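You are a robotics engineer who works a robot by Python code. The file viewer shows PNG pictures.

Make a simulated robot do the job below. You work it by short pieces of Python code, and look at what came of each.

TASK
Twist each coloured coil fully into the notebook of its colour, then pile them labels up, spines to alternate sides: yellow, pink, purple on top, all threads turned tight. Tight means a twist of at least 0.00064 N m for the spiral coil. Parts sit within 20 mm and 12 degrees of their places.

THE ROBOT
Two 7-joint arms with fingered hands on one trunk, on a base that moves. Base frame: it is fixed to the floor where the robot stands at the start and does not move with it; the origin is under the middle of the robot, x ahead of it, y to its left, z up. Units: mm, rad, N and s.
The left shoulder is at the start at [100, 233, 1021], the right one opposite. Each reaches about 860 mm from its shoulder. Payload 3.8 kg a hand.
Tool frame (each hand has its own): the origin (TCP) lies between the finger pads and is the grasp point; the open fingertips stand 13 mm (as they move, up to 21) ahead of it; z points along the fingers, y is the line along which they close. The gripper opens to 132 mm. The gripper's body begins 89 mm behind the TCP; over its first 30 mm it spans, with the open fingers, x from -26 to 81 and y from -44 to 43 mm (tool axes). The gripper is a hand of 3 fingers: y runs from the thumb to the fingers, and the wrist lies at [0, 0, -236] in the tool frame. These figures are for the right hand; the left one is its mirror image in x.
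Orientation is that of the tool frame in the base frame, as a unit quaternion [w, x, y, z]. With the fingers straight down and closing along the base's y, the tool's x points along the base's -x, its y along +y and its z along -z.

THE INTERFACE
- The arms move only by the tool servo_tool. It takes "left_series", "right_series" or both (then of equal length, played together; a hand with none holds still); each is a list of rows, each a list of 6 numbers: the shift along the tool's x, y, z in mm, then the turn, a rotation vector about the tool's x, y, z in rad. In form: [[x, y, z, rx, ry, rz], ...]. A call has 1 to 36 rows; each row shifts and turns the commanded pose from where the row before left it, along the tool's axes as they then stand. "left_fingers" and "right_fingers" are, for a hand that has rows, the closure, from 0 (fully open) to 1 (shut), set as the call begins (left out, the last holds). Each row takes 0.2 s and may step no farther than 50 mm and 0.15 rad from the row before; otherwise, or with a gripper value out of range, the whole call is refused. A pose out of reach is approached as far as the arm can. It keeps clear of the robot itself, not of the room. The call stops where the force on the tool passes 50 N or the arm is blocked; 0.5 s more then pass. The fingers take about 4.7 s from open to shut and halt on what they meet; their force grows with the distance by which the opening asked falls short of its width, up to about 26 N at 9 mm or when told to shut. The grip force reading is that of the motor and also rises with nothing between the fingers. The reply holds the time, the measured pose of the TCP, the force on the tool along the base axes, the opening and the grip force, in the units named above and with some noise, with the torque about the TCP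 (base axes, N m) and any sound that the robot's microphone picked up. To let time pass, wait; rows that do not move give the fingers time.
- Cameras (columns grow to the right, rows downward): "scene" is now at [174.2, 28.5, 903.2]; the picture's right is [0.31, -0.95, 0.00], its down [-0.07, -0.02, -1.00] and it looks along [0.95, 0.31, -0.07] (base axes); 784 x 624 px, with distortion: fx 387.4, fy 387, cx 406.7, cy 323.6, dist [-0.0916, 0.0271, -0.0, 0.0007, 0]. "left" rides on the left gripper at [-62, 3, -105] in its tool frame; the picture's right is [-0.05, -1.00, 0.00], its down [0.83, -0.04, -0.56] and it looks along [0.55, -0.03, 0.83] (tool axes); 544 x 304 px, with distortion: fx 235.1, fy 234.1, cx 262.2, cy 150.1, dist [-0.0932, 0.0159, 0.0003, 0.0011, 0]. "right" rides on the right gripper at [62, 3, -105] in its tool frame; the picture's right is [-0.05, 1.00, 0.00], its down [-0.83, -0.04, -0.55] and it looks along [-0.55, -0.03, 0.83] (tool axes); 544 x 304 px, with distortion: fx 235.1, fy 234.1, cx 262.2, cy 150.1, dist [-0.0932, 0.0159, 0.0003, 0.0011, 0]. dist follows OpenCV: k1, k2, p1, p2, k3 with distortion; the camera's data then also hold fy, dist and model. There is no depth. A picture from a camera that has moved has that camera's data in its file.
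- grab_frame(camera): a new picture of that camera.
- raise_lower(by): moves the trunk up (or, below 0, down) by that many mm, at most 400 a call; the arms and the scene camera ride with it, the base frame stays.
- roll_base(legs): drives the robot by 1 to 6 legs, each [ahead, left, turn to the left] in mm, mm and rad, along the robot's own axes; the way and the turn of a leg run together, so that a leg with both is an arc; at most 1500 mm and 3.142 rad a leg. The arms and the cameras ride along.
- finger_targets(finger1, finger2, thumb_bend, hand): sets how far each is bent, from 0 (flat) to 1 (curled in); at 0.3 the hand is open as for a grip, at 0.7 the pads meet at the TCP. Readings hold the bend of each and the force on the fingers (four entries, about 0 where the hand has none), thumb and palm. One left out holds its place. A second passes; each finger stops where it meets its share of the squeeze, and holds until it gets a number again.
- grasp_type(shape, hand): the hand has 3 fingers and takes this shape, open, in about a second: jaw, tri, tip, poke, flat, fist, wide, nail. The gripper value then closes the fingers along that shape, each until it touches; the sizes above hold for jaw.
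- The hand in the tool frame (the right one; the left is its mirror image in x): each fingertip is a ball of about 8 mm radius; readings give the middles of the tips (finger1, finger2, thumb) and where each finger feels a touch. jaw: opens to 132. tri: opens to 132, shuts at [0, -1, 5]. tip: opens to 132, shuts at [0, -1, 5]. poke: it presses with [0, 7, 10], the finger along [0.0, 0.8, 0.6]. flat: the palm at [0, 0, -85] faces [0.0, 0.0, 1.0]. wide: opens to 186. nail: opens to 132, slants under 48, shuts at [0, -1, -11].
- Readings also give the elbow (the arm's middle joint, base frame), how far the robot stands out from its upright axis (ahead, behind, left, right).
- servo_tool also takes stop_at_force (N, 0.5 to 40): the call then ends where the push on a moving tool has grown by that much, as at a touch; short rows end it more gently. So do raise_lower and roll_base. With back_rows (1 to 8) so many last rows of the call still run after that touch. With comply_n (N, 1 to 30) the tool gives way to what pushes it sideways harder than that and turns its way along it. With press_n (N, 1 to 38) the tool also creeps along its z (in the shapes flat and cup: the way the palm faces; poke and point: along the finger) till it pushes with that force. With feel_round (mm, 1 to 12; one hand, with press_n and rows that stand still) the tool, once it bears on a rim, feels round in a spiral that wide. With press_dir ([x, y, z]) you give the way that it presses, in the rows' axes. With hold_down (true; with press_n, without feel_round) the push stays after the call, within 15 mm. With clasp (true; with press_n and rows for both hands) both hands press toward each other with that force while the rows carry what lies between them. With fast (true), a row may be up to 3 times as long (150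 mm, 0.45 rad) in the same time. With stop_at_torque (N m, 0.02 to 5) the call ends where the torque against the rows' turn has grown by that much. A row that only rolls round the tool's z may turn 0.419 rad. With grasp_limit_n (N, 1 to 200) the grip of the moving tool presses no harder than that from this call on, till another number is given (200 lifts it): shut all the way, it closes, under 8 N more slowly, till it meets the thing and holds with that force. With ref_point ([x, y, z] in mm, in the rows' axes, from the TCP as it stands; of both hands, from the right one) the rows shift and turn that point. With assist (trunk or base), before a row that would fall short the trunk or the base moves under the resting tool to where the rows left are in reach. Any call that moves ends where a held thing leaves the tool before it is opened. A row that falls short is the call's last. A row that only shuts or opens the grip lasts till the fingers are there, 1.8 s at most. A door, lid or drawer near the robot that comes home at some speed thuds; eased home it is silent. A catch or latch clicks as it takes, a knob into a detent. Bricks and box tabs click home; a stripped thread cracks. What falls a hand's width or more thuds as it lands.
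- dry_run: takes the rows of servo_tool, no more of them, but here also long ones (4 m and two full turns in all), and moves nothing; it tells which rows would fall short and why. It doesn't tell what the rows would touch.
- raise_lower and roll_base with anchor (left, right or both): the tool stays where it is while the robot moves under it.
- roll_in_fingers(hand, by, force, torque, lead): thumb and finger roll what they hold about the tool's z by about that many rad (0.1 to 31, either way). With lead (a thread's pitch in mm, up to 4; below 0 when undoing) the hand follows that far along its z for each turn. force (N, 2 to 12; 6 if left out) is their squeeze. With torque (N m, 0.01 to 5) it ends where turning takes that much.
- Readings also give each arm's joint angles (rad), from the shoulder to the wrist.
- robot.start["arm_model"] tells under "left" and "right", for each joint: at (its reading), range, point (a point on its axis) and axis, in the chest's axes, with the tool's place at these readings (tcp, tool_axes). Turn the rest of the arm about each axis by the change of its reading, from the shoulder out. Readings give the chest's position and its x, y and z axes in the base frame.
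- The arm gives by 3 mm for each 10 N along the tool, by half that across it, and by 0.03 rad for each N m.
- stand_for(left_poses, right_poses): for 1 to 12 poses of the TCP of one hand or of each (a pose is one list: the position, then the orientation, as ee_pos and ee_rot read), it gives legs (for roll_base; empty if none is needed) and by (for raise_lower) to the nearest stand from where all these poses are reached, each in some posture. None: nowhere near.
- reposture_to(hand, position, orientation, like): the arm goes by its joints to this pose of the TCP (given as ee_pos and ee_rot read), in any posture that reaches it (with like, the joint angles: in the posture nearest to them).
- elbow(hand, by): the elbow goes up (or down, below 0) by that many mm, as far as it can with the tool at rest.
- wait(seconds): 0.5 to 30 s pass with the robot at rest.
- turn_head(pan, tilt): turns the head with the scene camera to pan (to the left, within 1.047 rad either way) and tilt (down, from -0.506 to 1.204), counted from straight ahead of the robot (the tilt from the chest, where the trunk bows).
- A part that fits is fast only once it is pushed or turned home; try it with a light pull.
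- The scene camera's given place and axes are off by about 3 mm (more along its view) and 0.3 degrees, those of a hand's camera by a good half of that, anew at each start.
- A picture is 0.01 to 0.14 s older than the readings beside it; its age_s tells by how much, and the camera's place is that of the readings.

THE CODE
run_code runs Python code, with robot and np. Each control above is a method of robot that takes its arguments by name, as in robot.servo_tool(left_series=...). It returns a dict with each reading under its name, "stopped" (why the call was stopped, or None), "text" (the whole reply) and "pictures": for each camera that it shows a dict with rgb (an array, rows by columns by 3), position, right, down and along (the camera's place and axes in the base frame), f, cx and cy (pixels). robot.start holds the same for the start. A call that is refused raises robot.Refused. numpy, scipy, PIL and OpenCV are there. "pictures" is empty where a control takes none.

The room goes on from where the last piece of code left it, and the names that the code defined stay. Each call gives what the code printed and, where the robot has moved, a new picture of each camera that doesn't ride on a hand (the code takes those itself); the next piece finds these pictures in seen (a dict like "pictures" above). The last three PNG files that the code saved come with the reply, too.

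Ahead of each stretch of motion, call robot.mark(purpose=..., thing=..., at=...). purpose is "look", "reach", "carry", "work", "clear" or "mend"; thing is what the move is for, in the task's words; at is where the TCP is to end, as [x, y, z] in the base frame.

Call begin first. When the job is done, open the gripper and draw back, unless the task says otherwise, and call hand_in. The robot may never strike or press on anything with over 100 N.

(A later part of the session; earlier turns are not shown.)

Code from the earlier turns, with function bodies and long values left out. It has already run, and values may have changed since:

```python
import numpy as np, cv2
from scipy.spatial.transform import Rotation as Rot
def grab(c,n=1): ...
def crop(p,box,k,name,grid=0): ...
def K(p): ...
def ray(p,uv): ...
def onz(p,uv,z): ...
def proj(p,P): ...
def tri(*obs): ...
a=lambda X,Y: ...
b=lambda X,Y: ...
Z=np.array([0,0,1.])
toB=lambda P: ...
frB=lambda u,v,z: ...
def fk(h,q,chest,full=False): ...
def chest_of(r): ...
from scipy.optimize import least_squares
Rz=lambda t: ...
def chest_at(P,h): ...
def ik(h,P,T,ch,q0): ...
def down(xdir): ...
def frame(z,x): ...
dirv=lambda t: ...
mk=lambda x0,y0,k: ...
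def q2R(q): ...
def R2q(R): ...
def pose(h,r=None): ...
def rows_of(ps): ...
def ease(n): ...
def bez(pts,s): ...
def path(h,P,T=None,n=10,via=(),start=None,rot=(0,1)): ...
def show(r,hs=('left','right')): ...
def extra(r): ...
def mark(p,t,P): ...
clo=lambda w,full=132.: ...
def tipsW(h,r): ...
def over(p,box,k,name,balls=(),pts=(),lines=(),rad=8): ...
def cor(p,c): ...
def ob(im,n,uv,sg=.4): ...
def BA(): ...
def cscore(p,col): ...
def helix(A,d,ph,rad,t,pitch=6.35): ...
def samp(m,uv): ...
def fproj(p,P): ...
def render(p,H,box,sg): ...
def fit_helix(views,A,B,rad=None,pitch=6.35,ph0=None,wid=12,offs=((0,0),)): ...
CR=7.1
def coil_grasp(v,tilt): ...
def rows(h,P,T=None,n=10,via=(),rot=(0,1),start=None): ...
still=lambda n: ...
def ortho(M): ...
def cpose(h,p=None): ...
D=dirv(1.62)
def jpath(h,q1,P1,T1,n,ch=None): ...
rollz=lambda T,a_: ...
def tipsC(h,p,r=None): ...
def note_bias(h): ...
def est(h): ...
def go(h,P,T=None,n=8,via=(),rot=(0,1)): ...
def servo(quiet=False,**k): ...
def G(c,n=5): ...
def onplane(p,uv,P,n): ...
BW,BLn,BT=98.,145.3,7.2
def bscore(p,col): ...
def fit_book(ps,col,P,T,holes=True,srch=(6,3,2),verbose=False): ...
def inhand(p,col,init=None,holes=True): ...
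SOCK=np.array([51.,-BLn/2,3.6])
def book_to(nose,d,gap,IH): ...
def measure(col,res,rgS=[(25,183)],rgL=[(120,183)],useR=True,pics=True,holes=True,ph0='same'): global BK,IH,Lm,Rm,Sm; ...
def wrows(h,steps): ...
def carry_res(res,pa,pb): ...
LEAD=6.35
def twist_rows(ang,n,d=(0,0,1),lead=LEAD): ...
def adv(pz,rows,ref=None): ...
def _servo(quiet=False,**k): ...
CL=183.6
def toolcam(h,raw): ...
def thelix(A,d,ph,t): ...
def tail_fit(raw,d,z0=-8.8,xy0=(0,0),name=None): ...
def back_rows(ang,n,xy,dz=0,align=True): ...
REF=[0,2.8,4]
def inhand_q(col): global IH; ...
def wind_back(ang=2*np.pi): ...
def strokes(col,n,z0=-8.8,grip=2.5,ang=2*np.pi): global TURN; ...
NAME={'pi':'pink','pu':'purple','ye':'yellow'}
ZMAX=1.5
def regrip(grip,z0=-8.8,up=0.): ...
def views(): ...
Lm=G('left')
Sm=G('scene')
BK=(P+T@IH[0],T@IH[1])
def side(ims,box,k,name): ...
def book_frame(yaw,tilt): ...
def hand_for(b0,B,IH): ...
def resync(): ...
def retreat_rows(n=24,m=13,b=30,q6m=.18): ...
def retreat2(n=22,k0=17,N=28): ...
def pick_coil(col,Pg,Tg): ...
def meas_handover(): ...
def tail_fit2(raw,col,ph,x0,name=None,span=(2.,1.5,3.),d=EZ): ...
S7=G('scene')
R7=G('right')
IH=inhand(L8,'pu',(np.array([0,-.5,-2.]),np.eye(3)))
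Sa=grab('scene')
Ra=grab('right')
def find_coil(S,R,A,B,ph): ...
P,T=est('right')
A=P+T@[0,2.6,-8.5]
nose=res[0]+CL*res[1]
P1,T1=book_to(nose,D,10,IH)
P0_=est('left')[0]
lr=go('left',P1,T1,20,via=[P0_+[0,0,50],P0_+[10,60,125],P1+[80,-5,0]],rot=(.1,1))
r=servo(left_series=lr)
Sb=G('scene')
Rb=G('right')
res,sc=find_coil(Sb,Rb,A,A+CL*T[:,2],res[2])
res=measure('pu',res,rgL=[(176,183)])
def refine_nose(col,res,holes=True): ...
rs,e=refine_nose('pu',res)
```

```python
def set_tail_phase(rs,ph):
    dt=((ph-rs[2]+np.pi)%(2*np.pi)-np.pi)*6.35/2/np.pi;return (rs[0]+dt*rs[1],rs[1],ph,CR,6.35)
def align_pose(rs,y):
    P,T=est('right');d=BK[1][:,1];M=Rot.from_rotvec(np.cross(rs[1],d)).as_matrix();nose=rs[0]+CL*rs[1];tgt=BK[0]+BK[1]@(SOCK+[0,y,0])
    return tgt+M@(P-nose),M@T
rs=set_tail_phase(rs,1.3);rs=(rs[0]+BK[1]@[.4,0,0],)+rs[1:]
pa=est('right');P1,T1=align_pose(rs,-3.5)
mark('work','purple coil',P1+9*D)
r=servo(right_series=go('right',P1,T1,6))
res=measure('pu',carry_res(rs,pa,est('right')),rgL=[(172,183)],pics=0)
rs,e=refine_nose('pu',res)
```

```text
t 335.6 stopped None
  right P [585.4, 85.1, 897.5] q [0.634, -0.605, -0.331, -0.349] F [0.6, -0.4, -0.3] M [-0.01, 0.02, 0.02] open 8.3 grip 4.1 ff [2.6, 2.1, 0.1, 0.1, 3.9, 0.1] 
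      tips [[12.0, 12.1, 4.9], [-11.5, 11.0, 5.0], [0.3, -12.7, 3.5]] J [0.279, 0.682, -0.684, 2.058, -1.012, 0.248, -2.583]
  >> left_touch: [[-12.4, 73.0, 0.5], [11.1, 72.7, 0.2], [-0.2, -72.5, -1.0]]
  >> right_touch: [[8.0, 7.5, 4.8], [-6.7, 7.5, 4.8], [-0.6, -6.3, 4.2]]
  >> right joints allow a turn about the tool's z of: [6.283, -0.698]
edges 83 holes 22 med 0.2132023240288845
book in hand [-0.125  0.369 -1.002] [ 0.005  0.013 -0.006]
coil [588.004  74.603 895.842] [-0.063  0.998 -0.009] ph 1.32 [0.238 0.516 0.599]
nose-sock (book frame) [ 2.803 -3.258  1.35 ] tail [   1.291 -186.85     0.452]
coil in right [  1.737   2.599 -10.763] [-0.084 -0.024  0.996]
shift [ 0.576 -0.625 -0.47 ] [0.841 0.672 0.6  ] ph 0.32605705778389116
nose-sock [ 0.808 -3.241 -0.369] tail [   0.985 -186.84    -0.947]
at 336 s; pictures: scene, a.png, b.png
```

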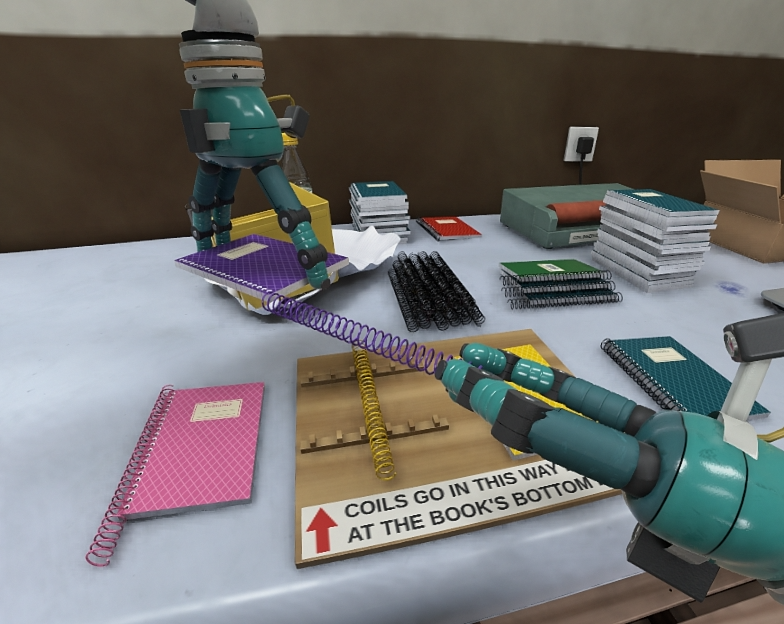

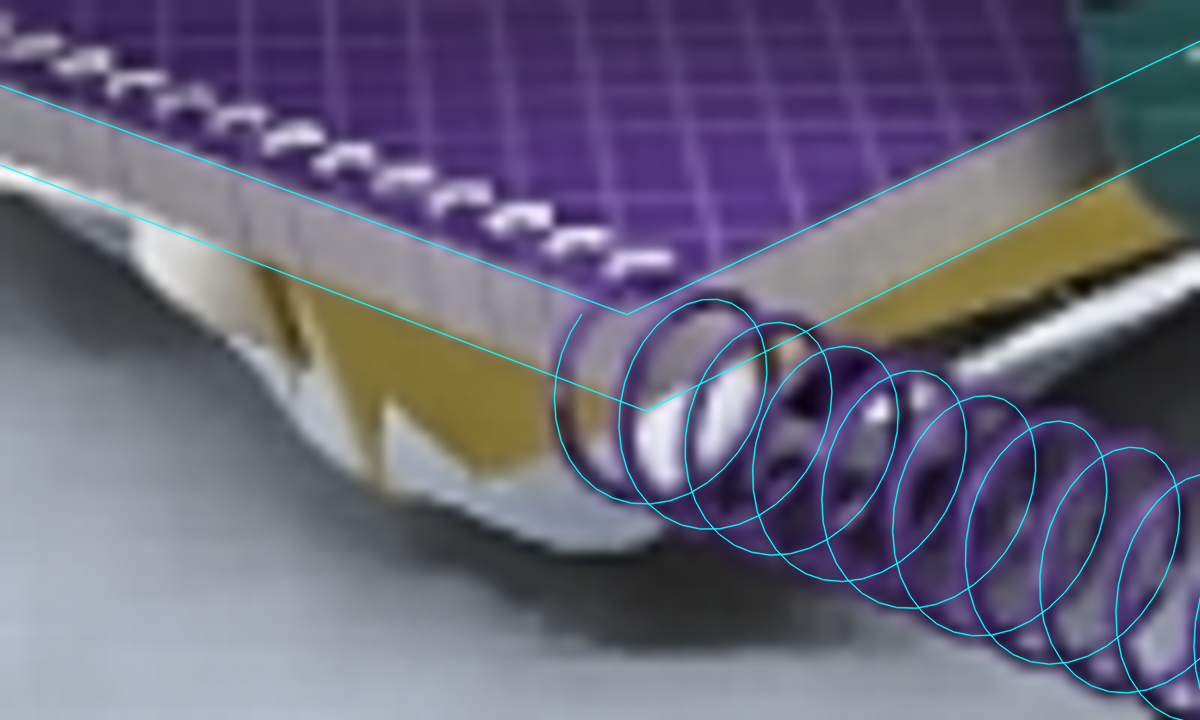

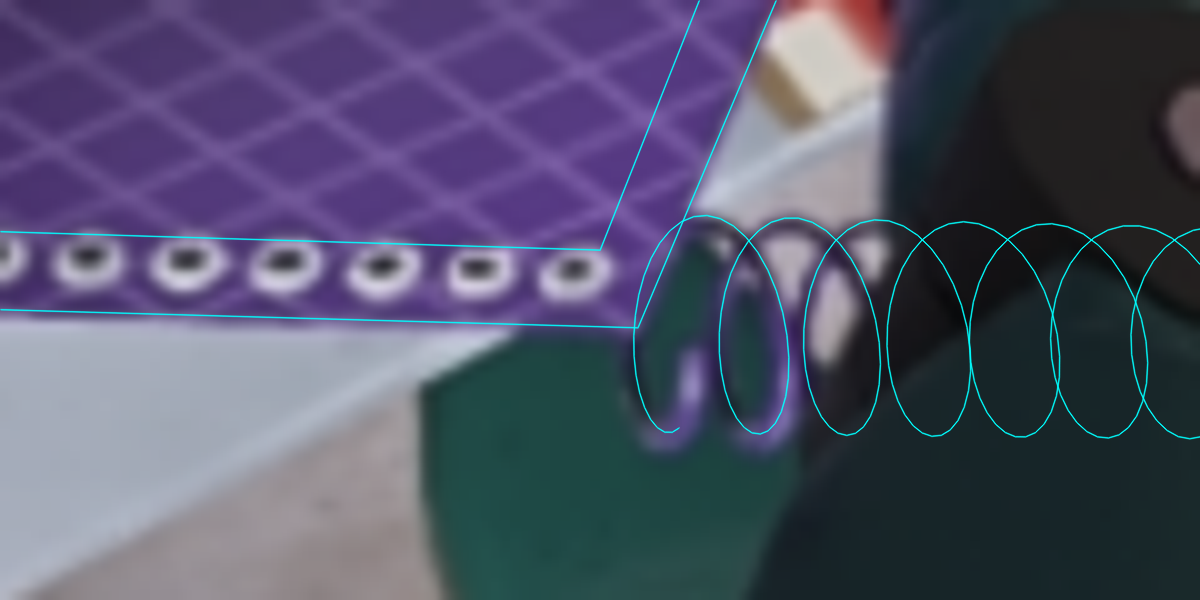

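```python
rs=set_tail_phase(rs,1.3);pa=est('right');B=BK[1]
r=servo(right_series=wrows('right',[B@[-.4,2,.2]]*2+[B@[0,.85,0]]*5+[np.zeros(3)]*3),stop_at_force=3.0)
res=measure('pu',carry_res(rs,pa,est('right')),rgL=[(168,176)],pics=0,useR=False)
rs,e=refine_nose('pu',res)
```

```text
t 337.0 stopped stopped in row 5 (right hand): the force on the tool changed by as much as was asked; the commanded pose now lies on the row's line, as far along as the tool got
  right P [584.6, 88.3, 895.8] q [0.635, -0.605, -0.331, -0.348] F [-0.5, -1.3, -0.1] M [0.01, 0.02, 0.01] open 8.3 grip 6.5 ff [3.9, 2.5, 0.0, 0.0, 5.3, 0.0] 
      tips [[12.9, 11.2, 5.0], [-11.5, 11.0, 5.0], [-0.3, -11.1, 4.3]] J [0.29, 0.675, -0.691, 2.046, -1.016, 0.244, -2.581]
  >> left_touch: [[-12.7, 74.3, -0.1], [12.2, 73.0, -0.8], [0.4, -70.3, -0.8]]
  >> right_touch: [[8.0, 6.9, 4.1], [-7.1, 6.4, 5.3], [-0.8, -6.4, 3.6]]
  >> right joints allow a turn about the tool's z of: [6.283, -0.698]
  >> stopped in row 5 (right hand): the force on the tool changed by as much as was asked; the commanded pose now lies on the row's line, as far along as the tool got
edges 84 holes 22 med 0.21101267592393924
book in hand [-0.13   0.963 -0.999] [ 0.003  0.021 -0.005]
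coil [584.796  78.68  898.898] [-0.036  0.999 -0.02 ] ph 2.06 [0.748 0.511]
nose-sock (book frame) [0.714 0.255 0.54 ] tail [   3.969 -183.286   -2.78 ]
coil in right [ 2.813 -2.044 -9.768] [-0.078  0.006  0.997]
shift [ 1.17  -1.117 -0.689] [0.838 0.68  0.569] ph 2.171338190595655
nose-sock [0.361 0.188 1.043] tail [  -0.076 -183.408   -0.003]
at 337 s; pictures: scene, a.png, b.png
```

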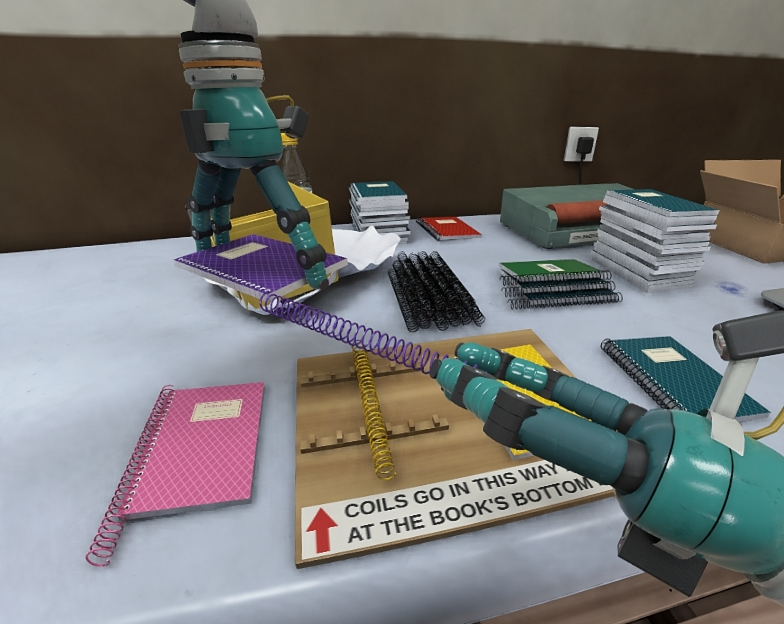

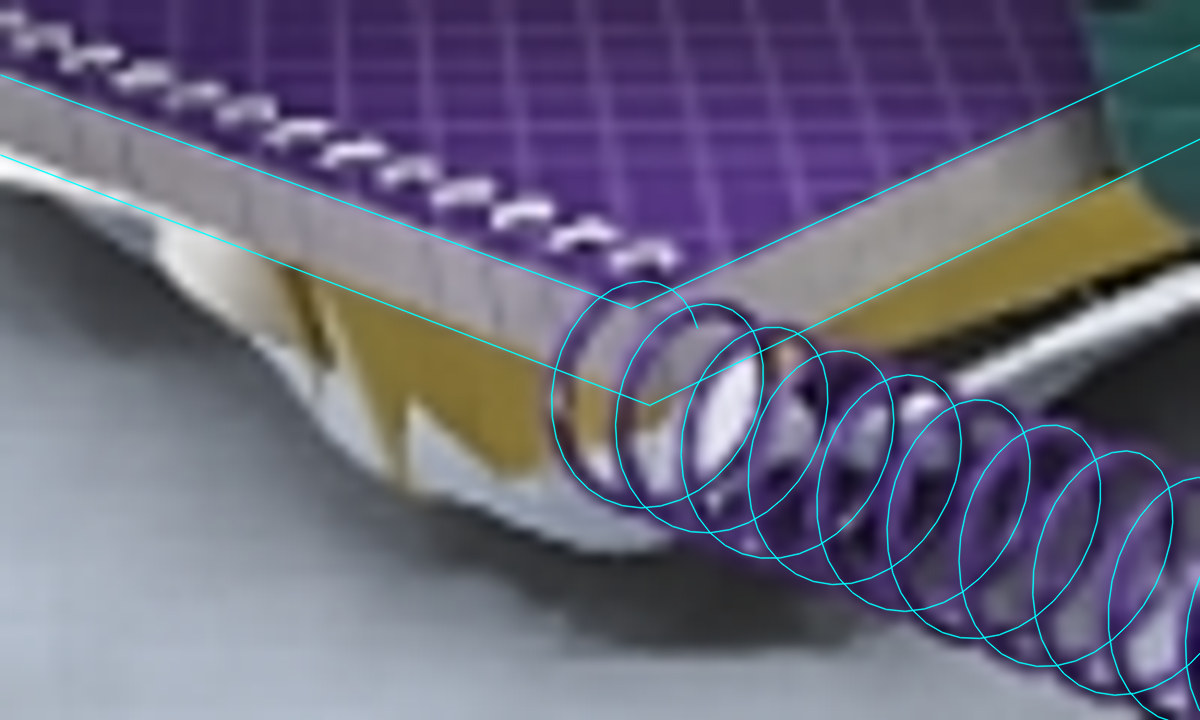

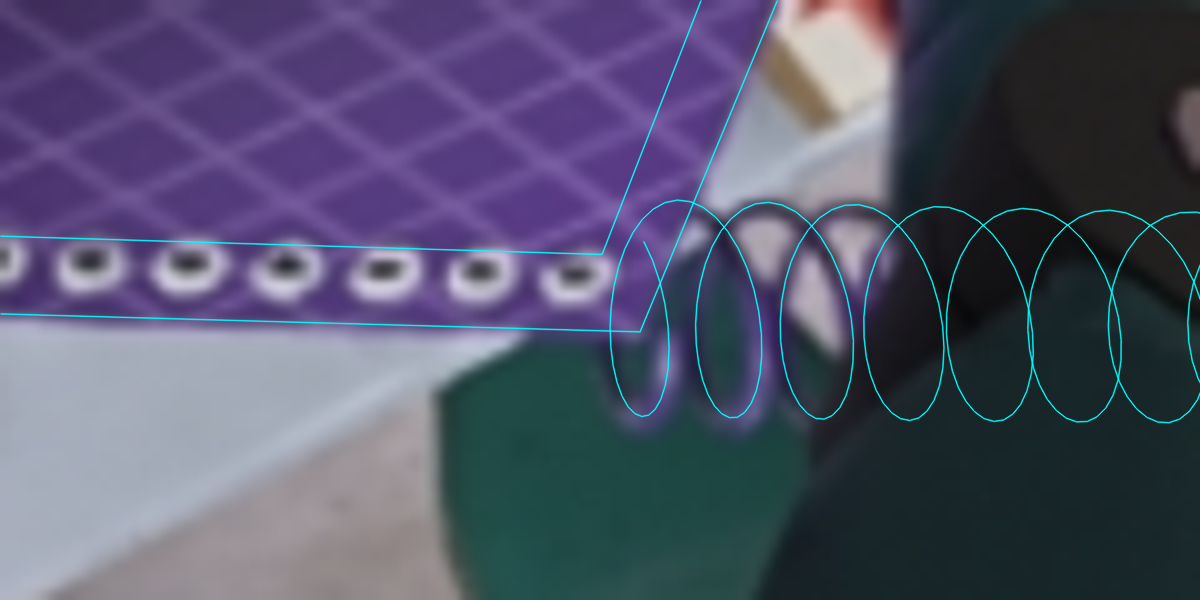

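```python
rs=set_tail_phase(rs,1.35);pa=est('right');d=pa[1].T@BK[1][:,1];print(d)
r=servo(right_series=twist_rows(2.0,16,d)+still(2),ref_point=[0,3.0,4],stop_at_force=3.0);show(r,['left'])
res=measure('pu',carry_res(rs,pa,est('right')),rgL=[(168,176)],pics=0,useR=False)
rs,e=refine_nose('pu',res)
```

```text
[-0.072 -0.019  0.997]
t 340.7 stopped None
  right P [590.9, 91.0, 896.6] q [-0.596, 0.646, -0.339, -0.335] F [0.3, -0.5, -0.5] M [0.02, -0.01, -0.02] open 7.8 grip 6.9 ff [3.8, 2.4, 0.1, 0.0, 5.2, 0.1] 
      tips [[12.9, 11.2, 5.0], [-11.5, 11.0, 5.0], [-0.3, -11.1, 4.3]] J [0.55, 0.897, -0.958, 2.107, -0.063, 0.023, -1.339]
  >> left_mean force: [0.08, 0.28, -0.3]
  >> left_touch: [[-11.6, 73.6, -0.4], [12.1, 73.2, -1.2], [-0.2, -72.1, -0.9]]
  >> right_mean force: [0.18, -0.31, -0.53]
  >> right_touch: [[7.9, 6.9, 5.1], [-7.2, 7.2, 5.2], [-0.7, -5.8, 5.0]]
  >> right joints allow a turn about the tool's z of: [5.76, -4.363]
t 340.7 stopped None
  left P [626.9, 338.0, 897.2] q [0.001, -0.025, 1.0, 0.0] F [-0.1, 0.1, -1.9] M [0.02, 0.02, 0.03] open 141.6 grip 12.7 ff [6.0, 5.8, 0.1, 0.0, 12.0, 0.0] 
      tips [[-11.6, 80.1, 1.6], [11.7, 79.2, 2.0], [-1.0, -77.3, 2.3]] J [1.525, 1.073, -1.307, 1.627, -1.567, 1.431, -1.065]
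  >> left_mean force: [0.08, 0.28, -0.3]
  >> left_touch: [[-11.6, 73.6, -0.4], [12.1, 73.2, -1.2], [-0.2, -72.1, -0.9]]
  >> right_mean force: [0.18, -0.31, -0.53]
  >> right_touch: [[7.9, 6.9, 5.1], [-7.2, 7.2, 5.2], [-0.7, -5.8, 5.0]]
  >> right joints allow a turn about the tool's z of: [5.76, -4.363]
edges 85 holes 22 med 0.18164113197752632
book in hand [-0.141  0.782 -1.024] [ 0.002  0.021 -0.007]
coil [588.861  80.059 892.482] [-0.06   0.998  0.001] ph 4.98 [0.181 0.496]
nose-sock (book frame) [1.234 1.802 2.98 ] tail [   0.416 -181.795    3.484]
coil in right [  2.941   4.053 -10.599] [-0.073 -0.009  0.997]
shift [ 1.021 -0.962 -0.576] [0.838 0.672 0.468] ph 3.7245815672449964
nose-sock [-0.976  1.739  1.834] tail [   0.77  -181.838   -0.535]
at 341 s; pictures: scene, a.png, b.png
```

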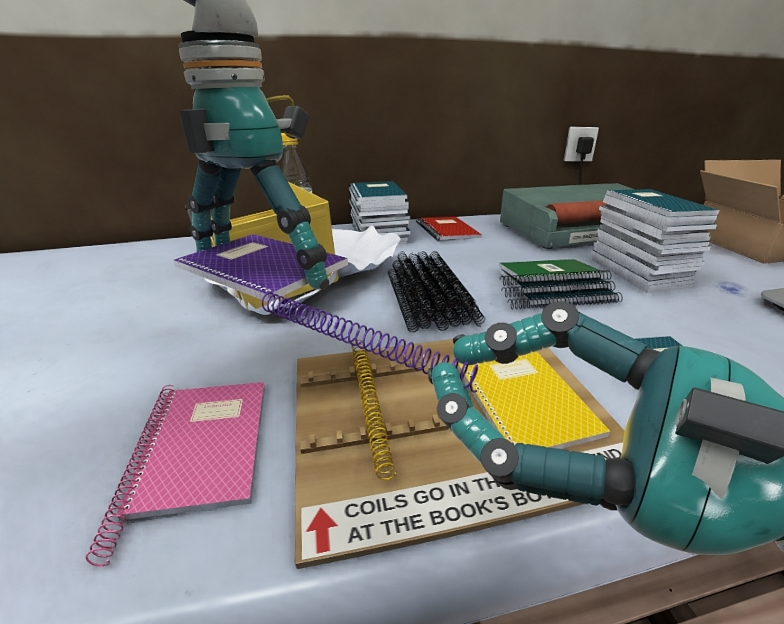

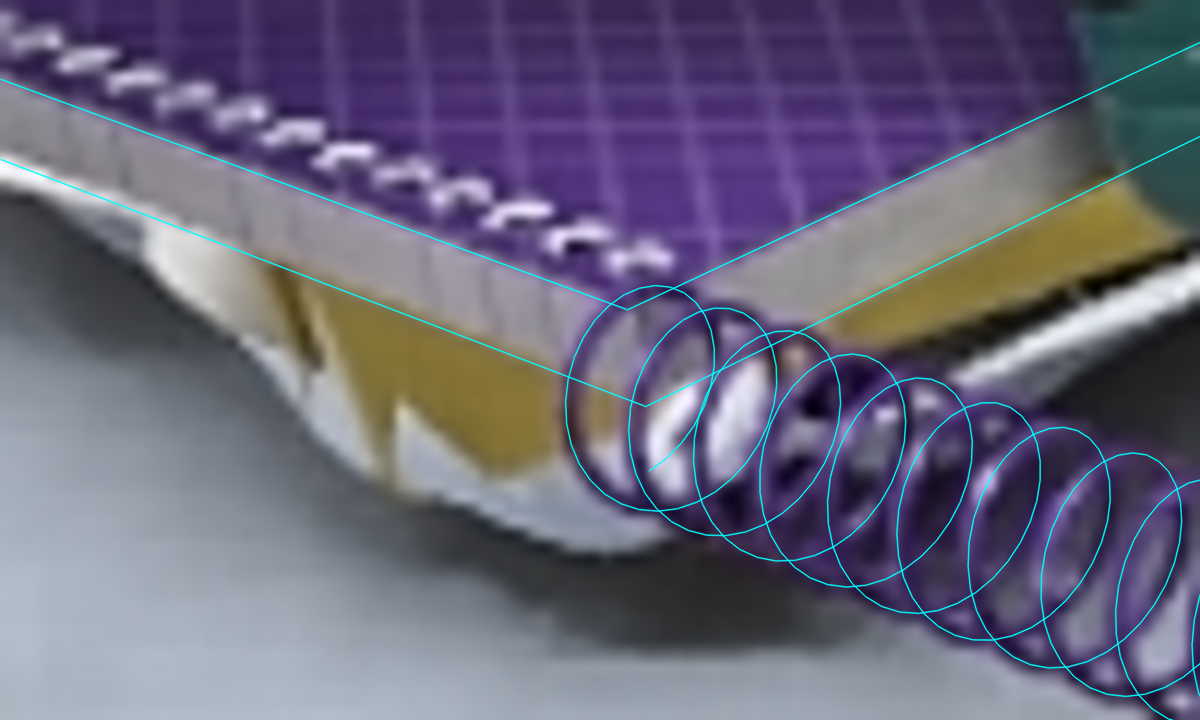

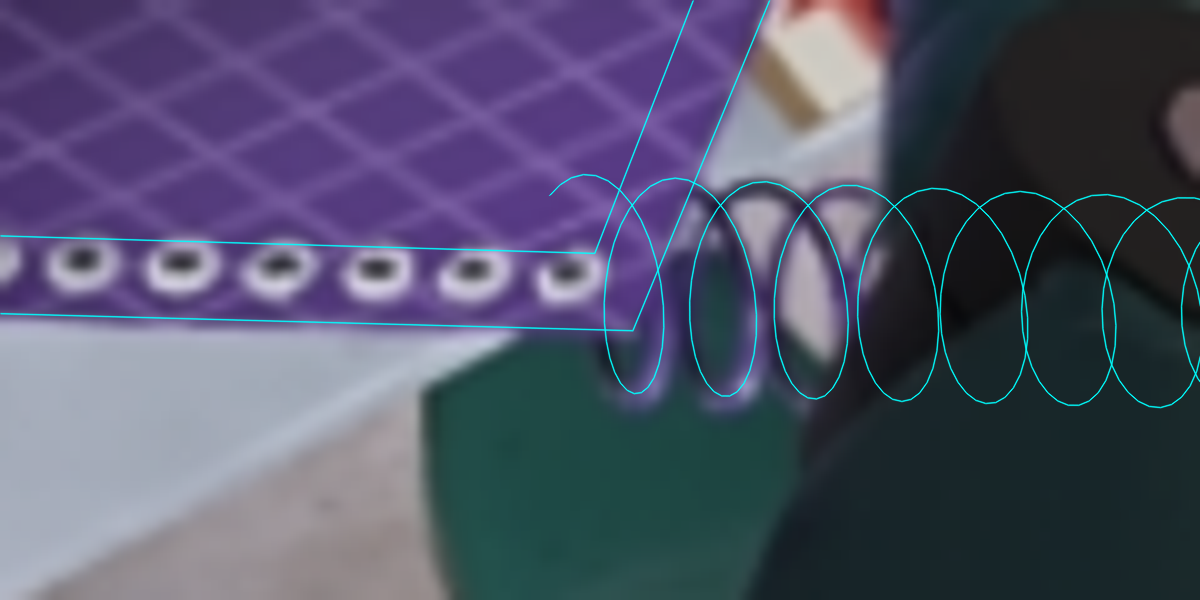

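```python
rs=set_tail_phase(rs,3.35);pa=est('right');d=pa[1].T@BK[1][:,1];print(d)
r=servo(right_series=twist_rows(5.0,22,d,lead=7.2)+still(3),ref_point=[0,3.0,4],fast=True,stop_at_force=3.5);show(r,['left'])
res=measure('pu',carry_res(rs,pa,est('right')),rgL=[(168,176)],pics=2,useR=False)
rs,e=refine_nose('pu',res)
crop(Lm,(300,170,420,230),10,'c.png')
```

```text
[-0.068 -0.011  0.998]
t 345.9 stopped None
  right P [586.4, 96.7, 898.0] q [0.702, -0.698, -0.096, -0.105] F [-0.2, 0.2, 0.6] M [-0.02, -0.03, 0.01] open 7.7 grip 6.4 ff [3.9, 2.2, 0.1, 0.0, 4.9, 0.0] 
      tips [[12.9, 11.2, 5.0], [-11.5, 11.0, 5.0], [-0.3, -11.1, 4.3]] J [0.991, 0.984, -1.559, 2.093, 1.593, 0.546, 2.149]
  >> left_mean force: [-0.32, -0.73, -0.64]
  >> left_touch: [[-12.5, 73.0, -0.1], [11.4, 72.6, 0.3], [0.6, -72.7, -1.1]]
  >> right_mean force: [0.29, 0.96, 0.07]
  >> right_touch: [[9.0, 6.9, 4.5], [-6.7, 6.4, 5.6], [-0.9, -6.5, 3.3]]
  >> right joints allow a turn about the tool's z of: [0.873, -5.061]
t 345.9 stopped None
  left P [626.8, 337.9, 897.2] q [0.001, -0.025, 1.0, 0.0] F [-0.4, -0.6, -0.9] M [-0.04, -0.01, -0.07] open 141.1 grip 12.0 ff [5.7, 6.0, 0.1, 0.1, 12.6, 0.1] 
      tips [[-12.3, 79.3, 2.1], [12.2, 78.9, 1.4], [0.4, -78.9, 1.5]] J [1.524, 1.072, -1.309, 1.623, -1.567, 1.431, -1.068]
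  >> left_mean force: [-0.32, -0.73, -0.64]
  >> left_touch: [[-12.5, 73.0, -0.1], [11.4, 72.6, 0.3], [0.6, -72.7, -1.1]]
  >> right_mean force: [0.29, 0.96, 0.07]
  >> right_touch: [[9.0, 6.9, 4.5], [-6.7, 6.4, 5.6], [-0.9, -6.5, 3.3]]
  >> right joints allow a turn about the tool's z of: [0.873, -5.061]
edges 83 holes 22 med 0.20710471684909076
book in hand [-0.088  0.443 -0.936] [ 0.006  0.007 -0.005]
coil [584.545  85.275 899.275] [-0.034  0.999 -0.019] ph 1.6 [0.776 0.587]
nose-sock (book frame) [ 0.367  7.37  -0.709] tail [   3.778 -176.181   -3.19 ]
coil in right [ -0.978  -2.155 -11.354] [-0.051  0.011  0.999]
shift [ 1.219 -1.102 -0.598] [0.815 0.658 0.404] ph 1.5826903324039767
nose-sock [-0.305  7.32  -0.151] tail [  -0.229 -176.28    -0.562]
at 346 s; pictures: scene, a.png, b.png, c.png
```

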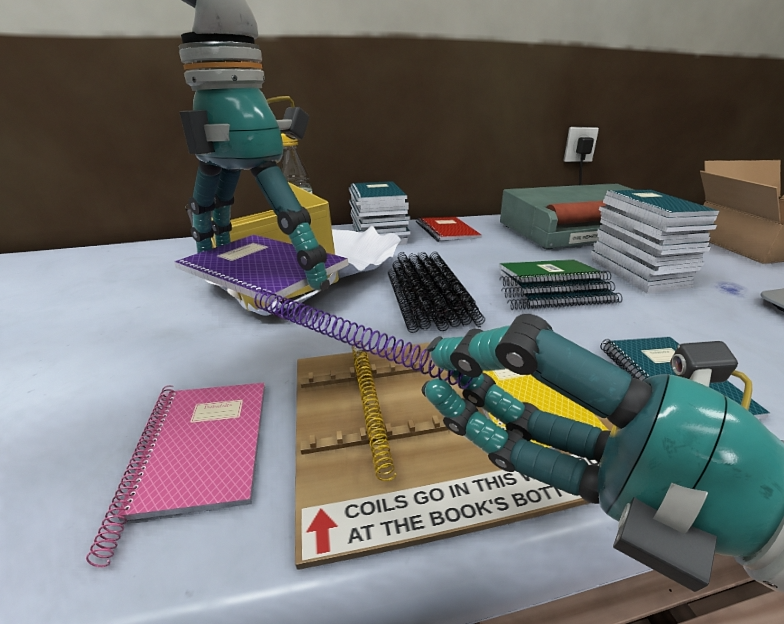

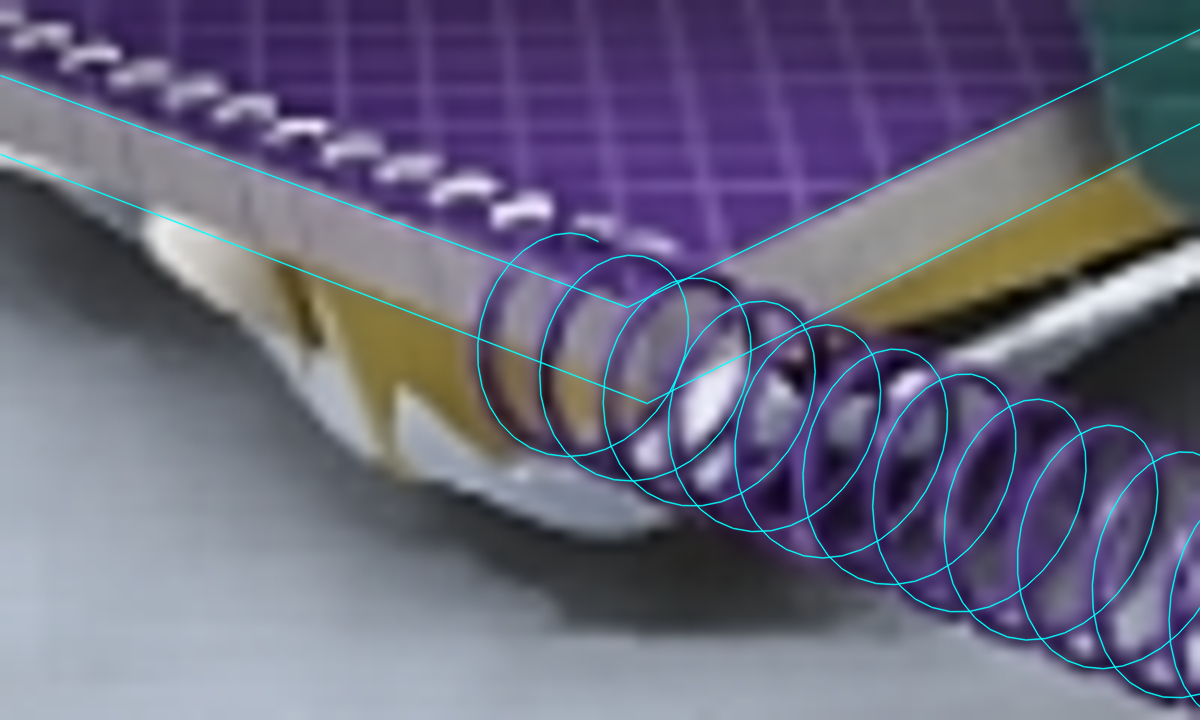

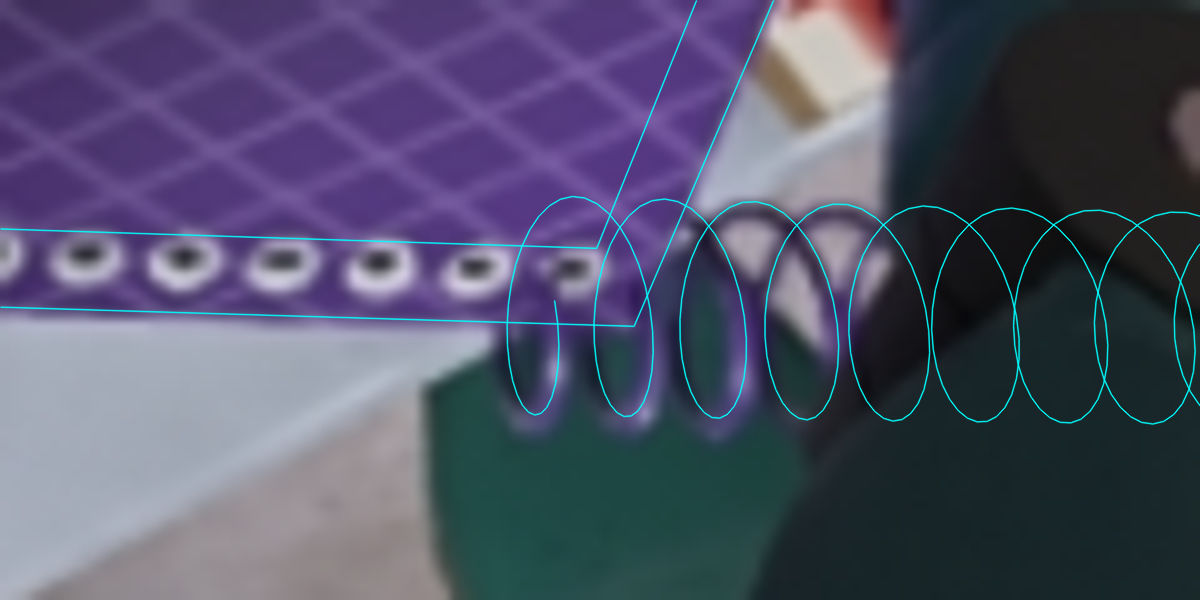

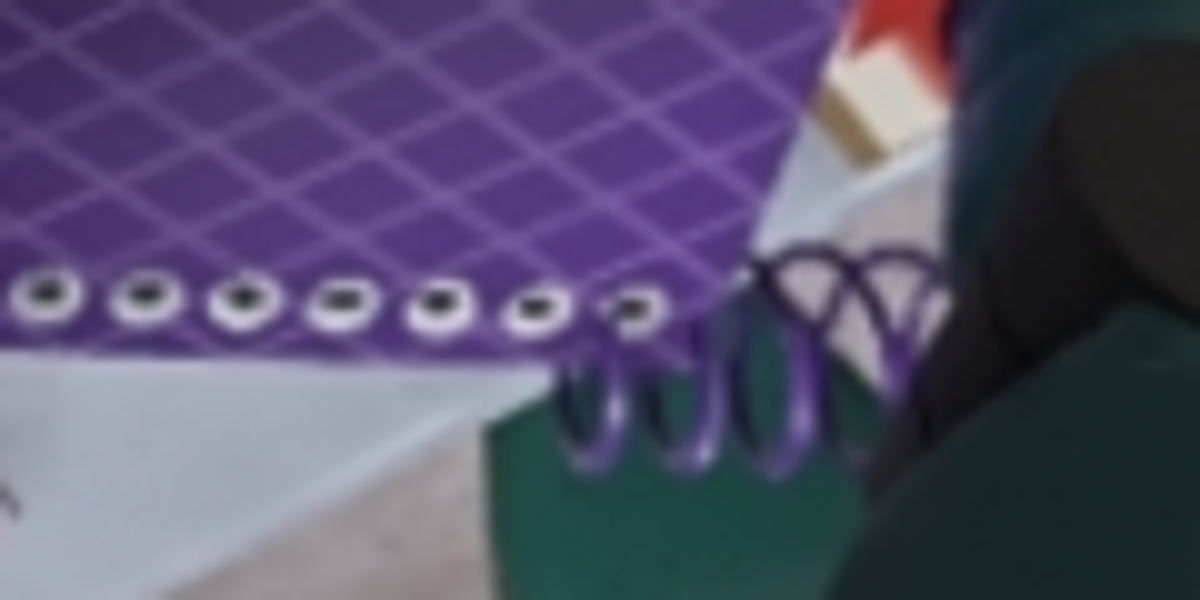

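```python
pa=est('right');d=pa[1].T@BK[1][:,1]
r=servo(right_series=twist_rows(0.6,5,d,lead=-2.0)+still(3),ref_point=[0,3.0,4])
```

```text
t 347.6 stopped None
  right P [588.5, 96.7, 897.5] q [-0.687, 0.71, -0.115, -0.106] F [-0.7, 0.8, 0.3] M [0.0, -0.02, 0.03] open 7.7 grip 6.8 ff [3.8, 2.2, 0.0, 0.1, 5.1, 0.1] 
      tips [[12.9, 11.2, 5.0], [-11.5, 11.0, 5.0], [0.8, -13.1, 4.2]] J [0.99, 0.998, -1.529, 2.114, 1.669, 0.49, 2.688]
  >> left_mean force: [-0.31, -1.2, -0.85]
  >> left_touch: [[-11.8, 72.9, -0.1], [10.8, 73.1, 0.5], [0.0, -72.4, -0.3]]
  >> right_mean force: [0.3, 1.49, -0.27]
  >> right_touch: [[7.7, 7.1, 5.0], [-7.4, 7.7, 5.3], [-1.1, -5.5, 4.1]]
  >> right joints allow a turn about the tool's z of: [0.349, -5.76]
at 348 s; pictures: scene
```

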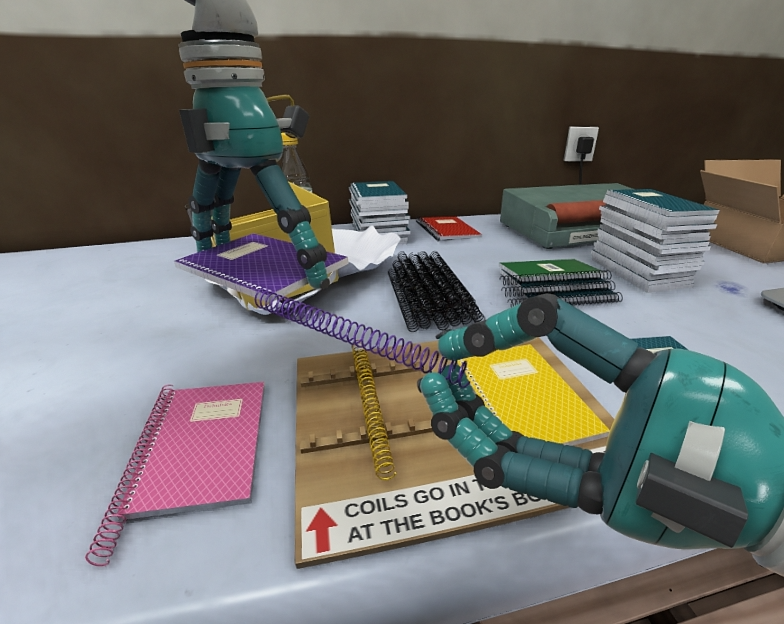

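```python
ch=chest_of(r)
def margin(P,d):
    out=[]
    def f(q,sw):
        p,t=fk('right',np.r_[q,0],ch);return np.r_[p-P,200*(t[:,2]-d),50*(q[4]+1.57)]
    o=least_squares(f,np.array([.4,.7,-.8,2,-1.57,.2]),args=(0,));return round(o.x[5],3)
print('pink',margin(np.array([595,97,896.]),dirv(1.625)),margin(np.array([588,238,893.]),dirv(1.625)))
d=BK[1][:,1];print(d,rs[1])
for up in(0,.04,.08):
    dd=d+up*Z;dd/=np.linalg.norm(dd);P=np.array([586,97,896.]);print(up,margin(P,dd),margin(P+143*dd,dd))
```

```text
pink 0.745 0.165
[-0.053  0.999 -0.005] [-0.052  0.999 -0.007]
0 0.676 0.003
0.04 0.813 -0.203
0.08 0.928 -0.398
at 348 s; pictures: none, as the robot has not moved
```

```python
def margin(P,d):
    def f(q):
        p,t=fk('right',np.r_[q,0],ch);return np.r_[p-P,200*(t[:,2]-d),50*q[4]]
    o=least_squares(f,np.array([.5,.8,-.9,2,0,.1]));return round(o.x[5],3)
print('pink',margin(np.array([595,97,896.]),dirv(1.625)),margin(np.array([588,238,893.]),dirv(1.625)))
for up,yw in[(0,0),(.04,0),(.08,0),(0,.05),(0,.1),(.04,.05)]:
    dd=Rz(yw)@d+up*Z;dd/=np.linalg.norm(dd);P=np.array([586,97,896.]);print(up,yw,margin(P,dd),margin(P+70*dd,dd),margin(P+143*dd,dd))
```

```text
pink 0.138 0.01
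0 0 0.111 0.018 -0.025
0.04 0 0.164 0.066 0.015
0.08 0 0.217 0.113 0.057
0 0.05 0.168 0.069 0.018
0 0.1 0.227 0.121 0.063
0.04 0.05 0.219 0.115 0.057
at 348 s; pictures: none, as the robot has not moved
```

```python
def first_back(ang,up,n=21):
    P,T=est('right');PLl,TLl=est('left');C=P+T@[0,3,4];d=TLl@IH[1][:,1];d1=d+up*Z;d1/=np.linalg.norm(d1)
    w=np.cross(d,d1);wr=np.cross(T[:,2],d1)
    t=(np.arange(n)+.5)/n;v=np.minimum(1,np.minimum(t,1-t)*n/1.5);s_=np.r_[0,0,np.cumsum(v)/v.sum()];e=np.r_[0,ease(10),np.ones(n-10)]
    ps=[];pl=[]
    for x,y in zip(s_,e):
        T_=Rot.from_rotvec(wr*y).as_matrix()@T@Rz(-ang*x);ps.append((C-T_@[0,3,4],T_))
        M=Rot.from_rotvec(w*y).as_matrix();pl.append((C+M@(PLl-C),M@TLl))
    return rows_of(pl),rows_of(ps)
inhand_q('pu')
lr,rr=first_back(7.6,.06)
t_=robot.dry_run(left_series=lr,right_series=rr)['text'];print(t_);assert t_.startswith('every')
r=servo(left_series=lr,right_series=rr,right_fingers=clo(24),fast=True)
Rm=grab('right',4)
for ph in(.5,1.0,1.5): print(ph,tail_fit2(Rm,'pu',ph,[-.7,2.8,-8.5],name='a.png' if ph==1 else None,span=(3,3,3)))
crop(Rm,(215,95,315,170),8,'b.png');print(inhand_q('pu'))
```

```text
every row is in reach
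left fingertips at the last pose, as now bent (base frame): [[635.0, 416.0, 914.0], [611.0, 415.0, 913.0], [630.0, 258.0, 904.0]]
right fingertips at the last pose, as now bent (base frame): [[601.0, 102.0, 900.0], [588.0, 103.0, 880.0], [574.0, 99.0, 903.0]]
t 353.3 stopped None
  left P [625.4, 337.2, 910.1] q [0.001, -0.024, 0.999, 0.032] F [0.5, 0.2, 0.3] M [0.05, -0.02, 0.0] open 140.5 grip 12.3 ff [6.0, 6.0, 0.1, 0.0, 12.0, 0.1] 
      tips [[-12.3, 79.3, 2.1], [12.6, 78.3, 1.8], [0.4, -78.9, 1.5]] J [1.569, 1.072, -1.318, 1.663, -1.6, 1.48, -1.011]
  right P [585.8, 96.2, 894.9] q [0.649, -0.587, -0.346, -0.338] F [-0.3, 0.3, 0.1] M [-0.01, -0.01, 0.01] open 23.6 grip 0.0 ff [0.0, 0.0, 0.0, 0.0, 0.1, 0.0] 
      tips [[12.4, 20.0, 5.5], [-11.5, 19.6, 4.7], [0.1, -20.6, 3.6]] J [0.323, 0.654, -0.686, 1.993, -0.909, 0.319, -2.684]
  >> left_touch: [[-11.7, 72.3, -1.0], [11.2, 73.1, -0.6], [-0.1, -72.4, -0.3]]
  >> left joints allow a turn about the tool's z of: [1.92, -4.014]
  >> right joints allow a turn about the tool's z of: [6.283, -0.524]
0.5 (array([ -2.38 ,   4.153, -11.479]), 0.79)
1.0 (array([ -2.486,   4.148, -10.821]), 0.79)
1.5 (array([ -2.449,   4.158, -10.401]), 0.8)
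(array([-0.123, -0.556, -0.721]), array([[ 1.   ,  0.005,  0.005],
       [-0.005,  1.   ,  0.02 ],
       [-0.005, -0.02 ,  1.   ]]))
at 353 s; pictures: scene, a.png, b.png
```

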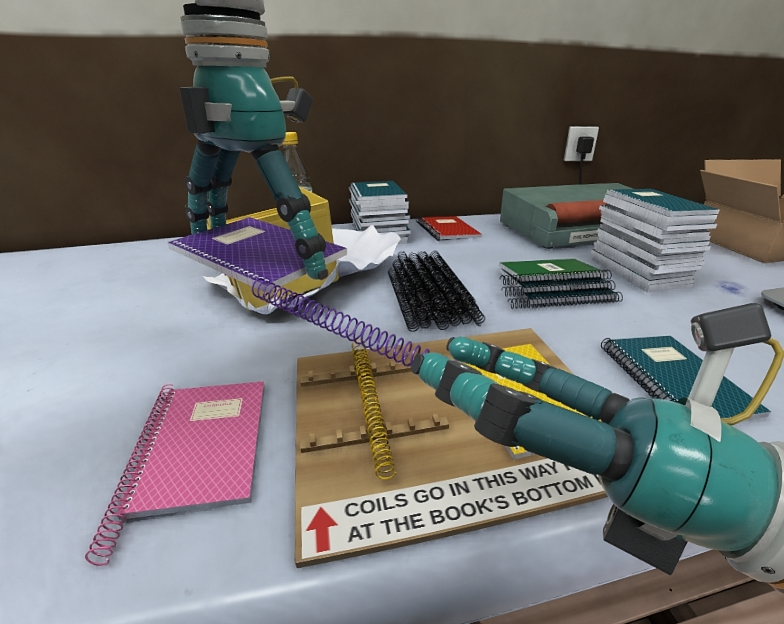

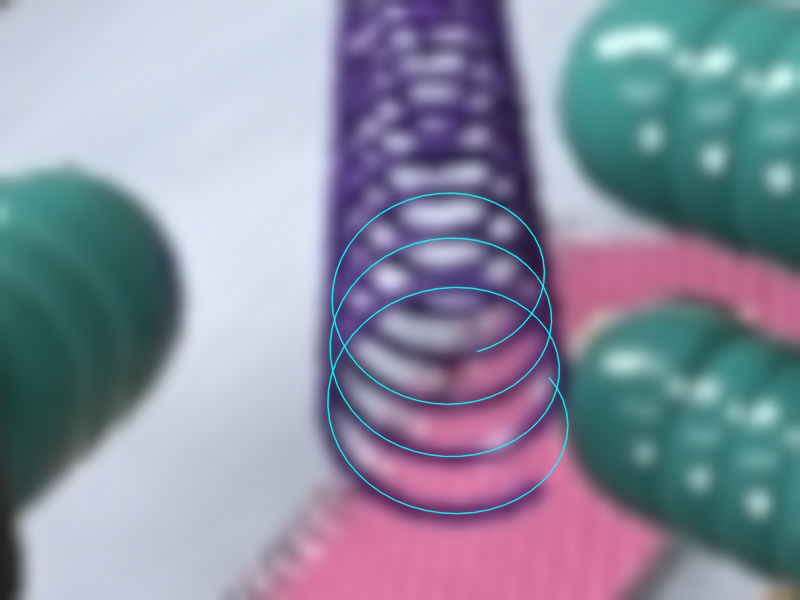

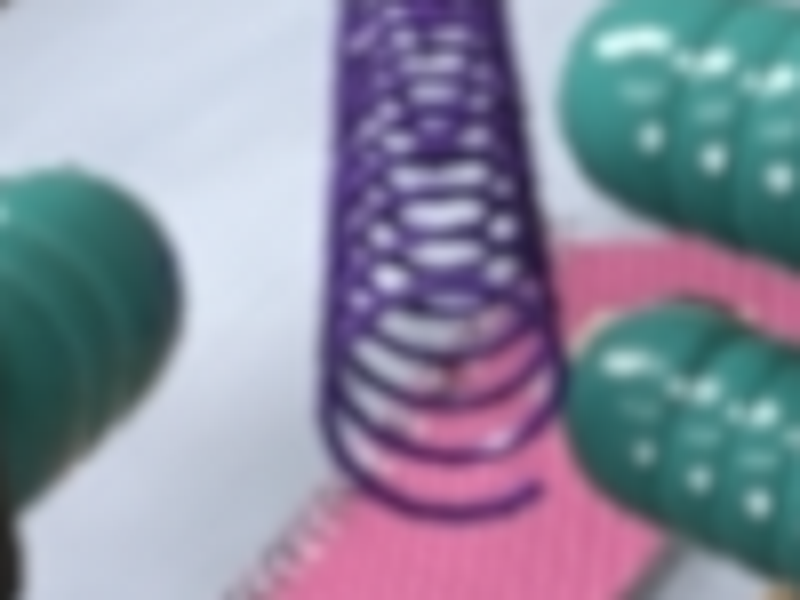

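```python
def strokes2(col,n,ph,grip=2.0,zt=-8.5,last_back=True):
    global NOSE
    tgt=np.array([-.6,2.7,zt])
    for i in range(n):
        P,T=est('right');mark('work',NAME[col]+' coil',P+T[:,2]*LEAD)
        x,sc=tail_fit2(grab('right',3),col,ph,tgt,span=(2,1.5,2));e=x-tgt
        if np.linalg.norm(e[:2])>3.2 or abs(e[2])>3 or sc<.55: print('off centre',x,sc);return False
        c=np.clip(e*[.75,.75,.5],-1.6,1.6)
        r=servo(True,right_series=[[*map(float,c),0,0,0]]+still(2),right_fingers=1.0,grasp_limit_n=grip);ff=r['right_finger forces']
        tr=twist_rows(2*np.pi,17)
        if not robot.dry_run(right_series=tr)['text'].startswith('every'): print('twist not in reach');return False
        r=servo(True,right_series=tr,ref_point=REF,fast=True);NOSE+=LEAD;q=r['right_joint angles'][4:];F=r['right_wrist_force']
        if r['stopped']: return False
        if last_back or i<n-1: r=wind_back()
        inhand_q(col)
        print('nose %.1f t %.0f'%(NOSE,r['clock']),'e',e.round(1),sc,'ff',ff[0],ff[1],ff[4],'F',F,'book',IH[0].round(1),Rot.from_matrix(IH[1]).as_rotvec(),'q',q)
        if r['stopped'] or IH[0][2]>ZMAX: return False
    return True
NOSE=8.4
print(strokes2('pu',10,2.3))
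crop(grab('left',3),(60,20,460,260),3,'a.png');print(tail_fit2(grab('right',3),'pu',2.3,[-.6,2.7,-8.5],name='b.png'))
```

```text
nose 14.8 t 363 e [-1.8  1.4 -1. ] 0.82 ff 0.9 1.3 2.1 F [0.9, 1.1, 0.3] book [-0.1 -0.3 -0.8] [-0.015  0.021 -0.005] q [1.33, 0.588, 1.691]
nose 21.1 t 372 e [ 0.9 -1.   1.2] 0.83 ff 0.3 1.0 1.2 F [0.8, 0.3, -0.2] book [-0.1 -0.4 -1.1] [-0.019  0.021 -0.005] q [1.344, 0.569, 1.679]
nose 27.5 t 382 e [-0.1  0.7  0.8] 0.82 ff 1.3 0.9 2.4 F [-0.3, 1.1, 0.4] book [-0.1 -0.8 -1.3] [-0.019  0.018 -0.006] q [1.349, 0.552, 1.67]
nose 33.8 t 392 e [ 0.1 -1.   0.5] 0.83 ff 1.7 1.2 2.6 F [1.1, 0.1, 0.2] book [-0.1 -0.8 -1.3] [-0.022  0.021 -0.005] q [1.365, 0.541, 1.656]
nose 40.2 t 401 e [0.8 0.3 0.5] 0.82 ff 1.2 1.3 2.5 F [0.2, 0.3, -0.3] book [-0.1 -0.4 -0.7] [-0.022  0.021 -0.006] q [1.384, 0.529, 1.641]
nose 46.5 t 411 e [-1.3  1.2 -0.1] 0.81 ff 1.0 1.7 2.6 F [0.0, 0.9, 0.7] book [-0.1 -0.7 -0.6] [-0.021  0.023 -0.006] q [1.41, 0.531, 1.616]
nose 52.9 t 420 e [-0.4 -0.9  0.1] 0.82 ff 1.3 1.7 2.9 F [-0.4, 0.1, 0.3] book [-0.1 -0.8 -0.6] [-0.022  0.025 -0.007] q [1.408, 0.515, 1.62]
nose 59.2 t 430 e [ 0.9 -0.3  0.6] 0.82 ff 0.9 0.9 1.5 F [0.8, -0.8, 0.5] book [-0.1 -0.4 -0. ] [-0.016  0.014 -0.007] q [1.415, 0.49, 1.604]
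nose 65.6 t 440 e [-0.6  0.6  0.4] 0.82 ff 1.1 1.4 2.2 F [-0.2, -0.5, 0.5] book [-0.1 -0.5  0.1] [-0.022  0.028 -0.007] q [1.426, 0.485, 1.592]
nose 71.9 t 450 e [ 0.4 -0.  -0.1] 0.83 ff 1.2 1.6 2.4 F [0.1, 0.7, 0.3] book [-0.1 -0.5  0. ] [-0.014  0.022 -0.007] q [1.435, 0.473, 1.595]
True
(array([-1.291,  3.088, -8.299]), 0.82)
at 450 s; pictures: scene, a.png, b.png
```

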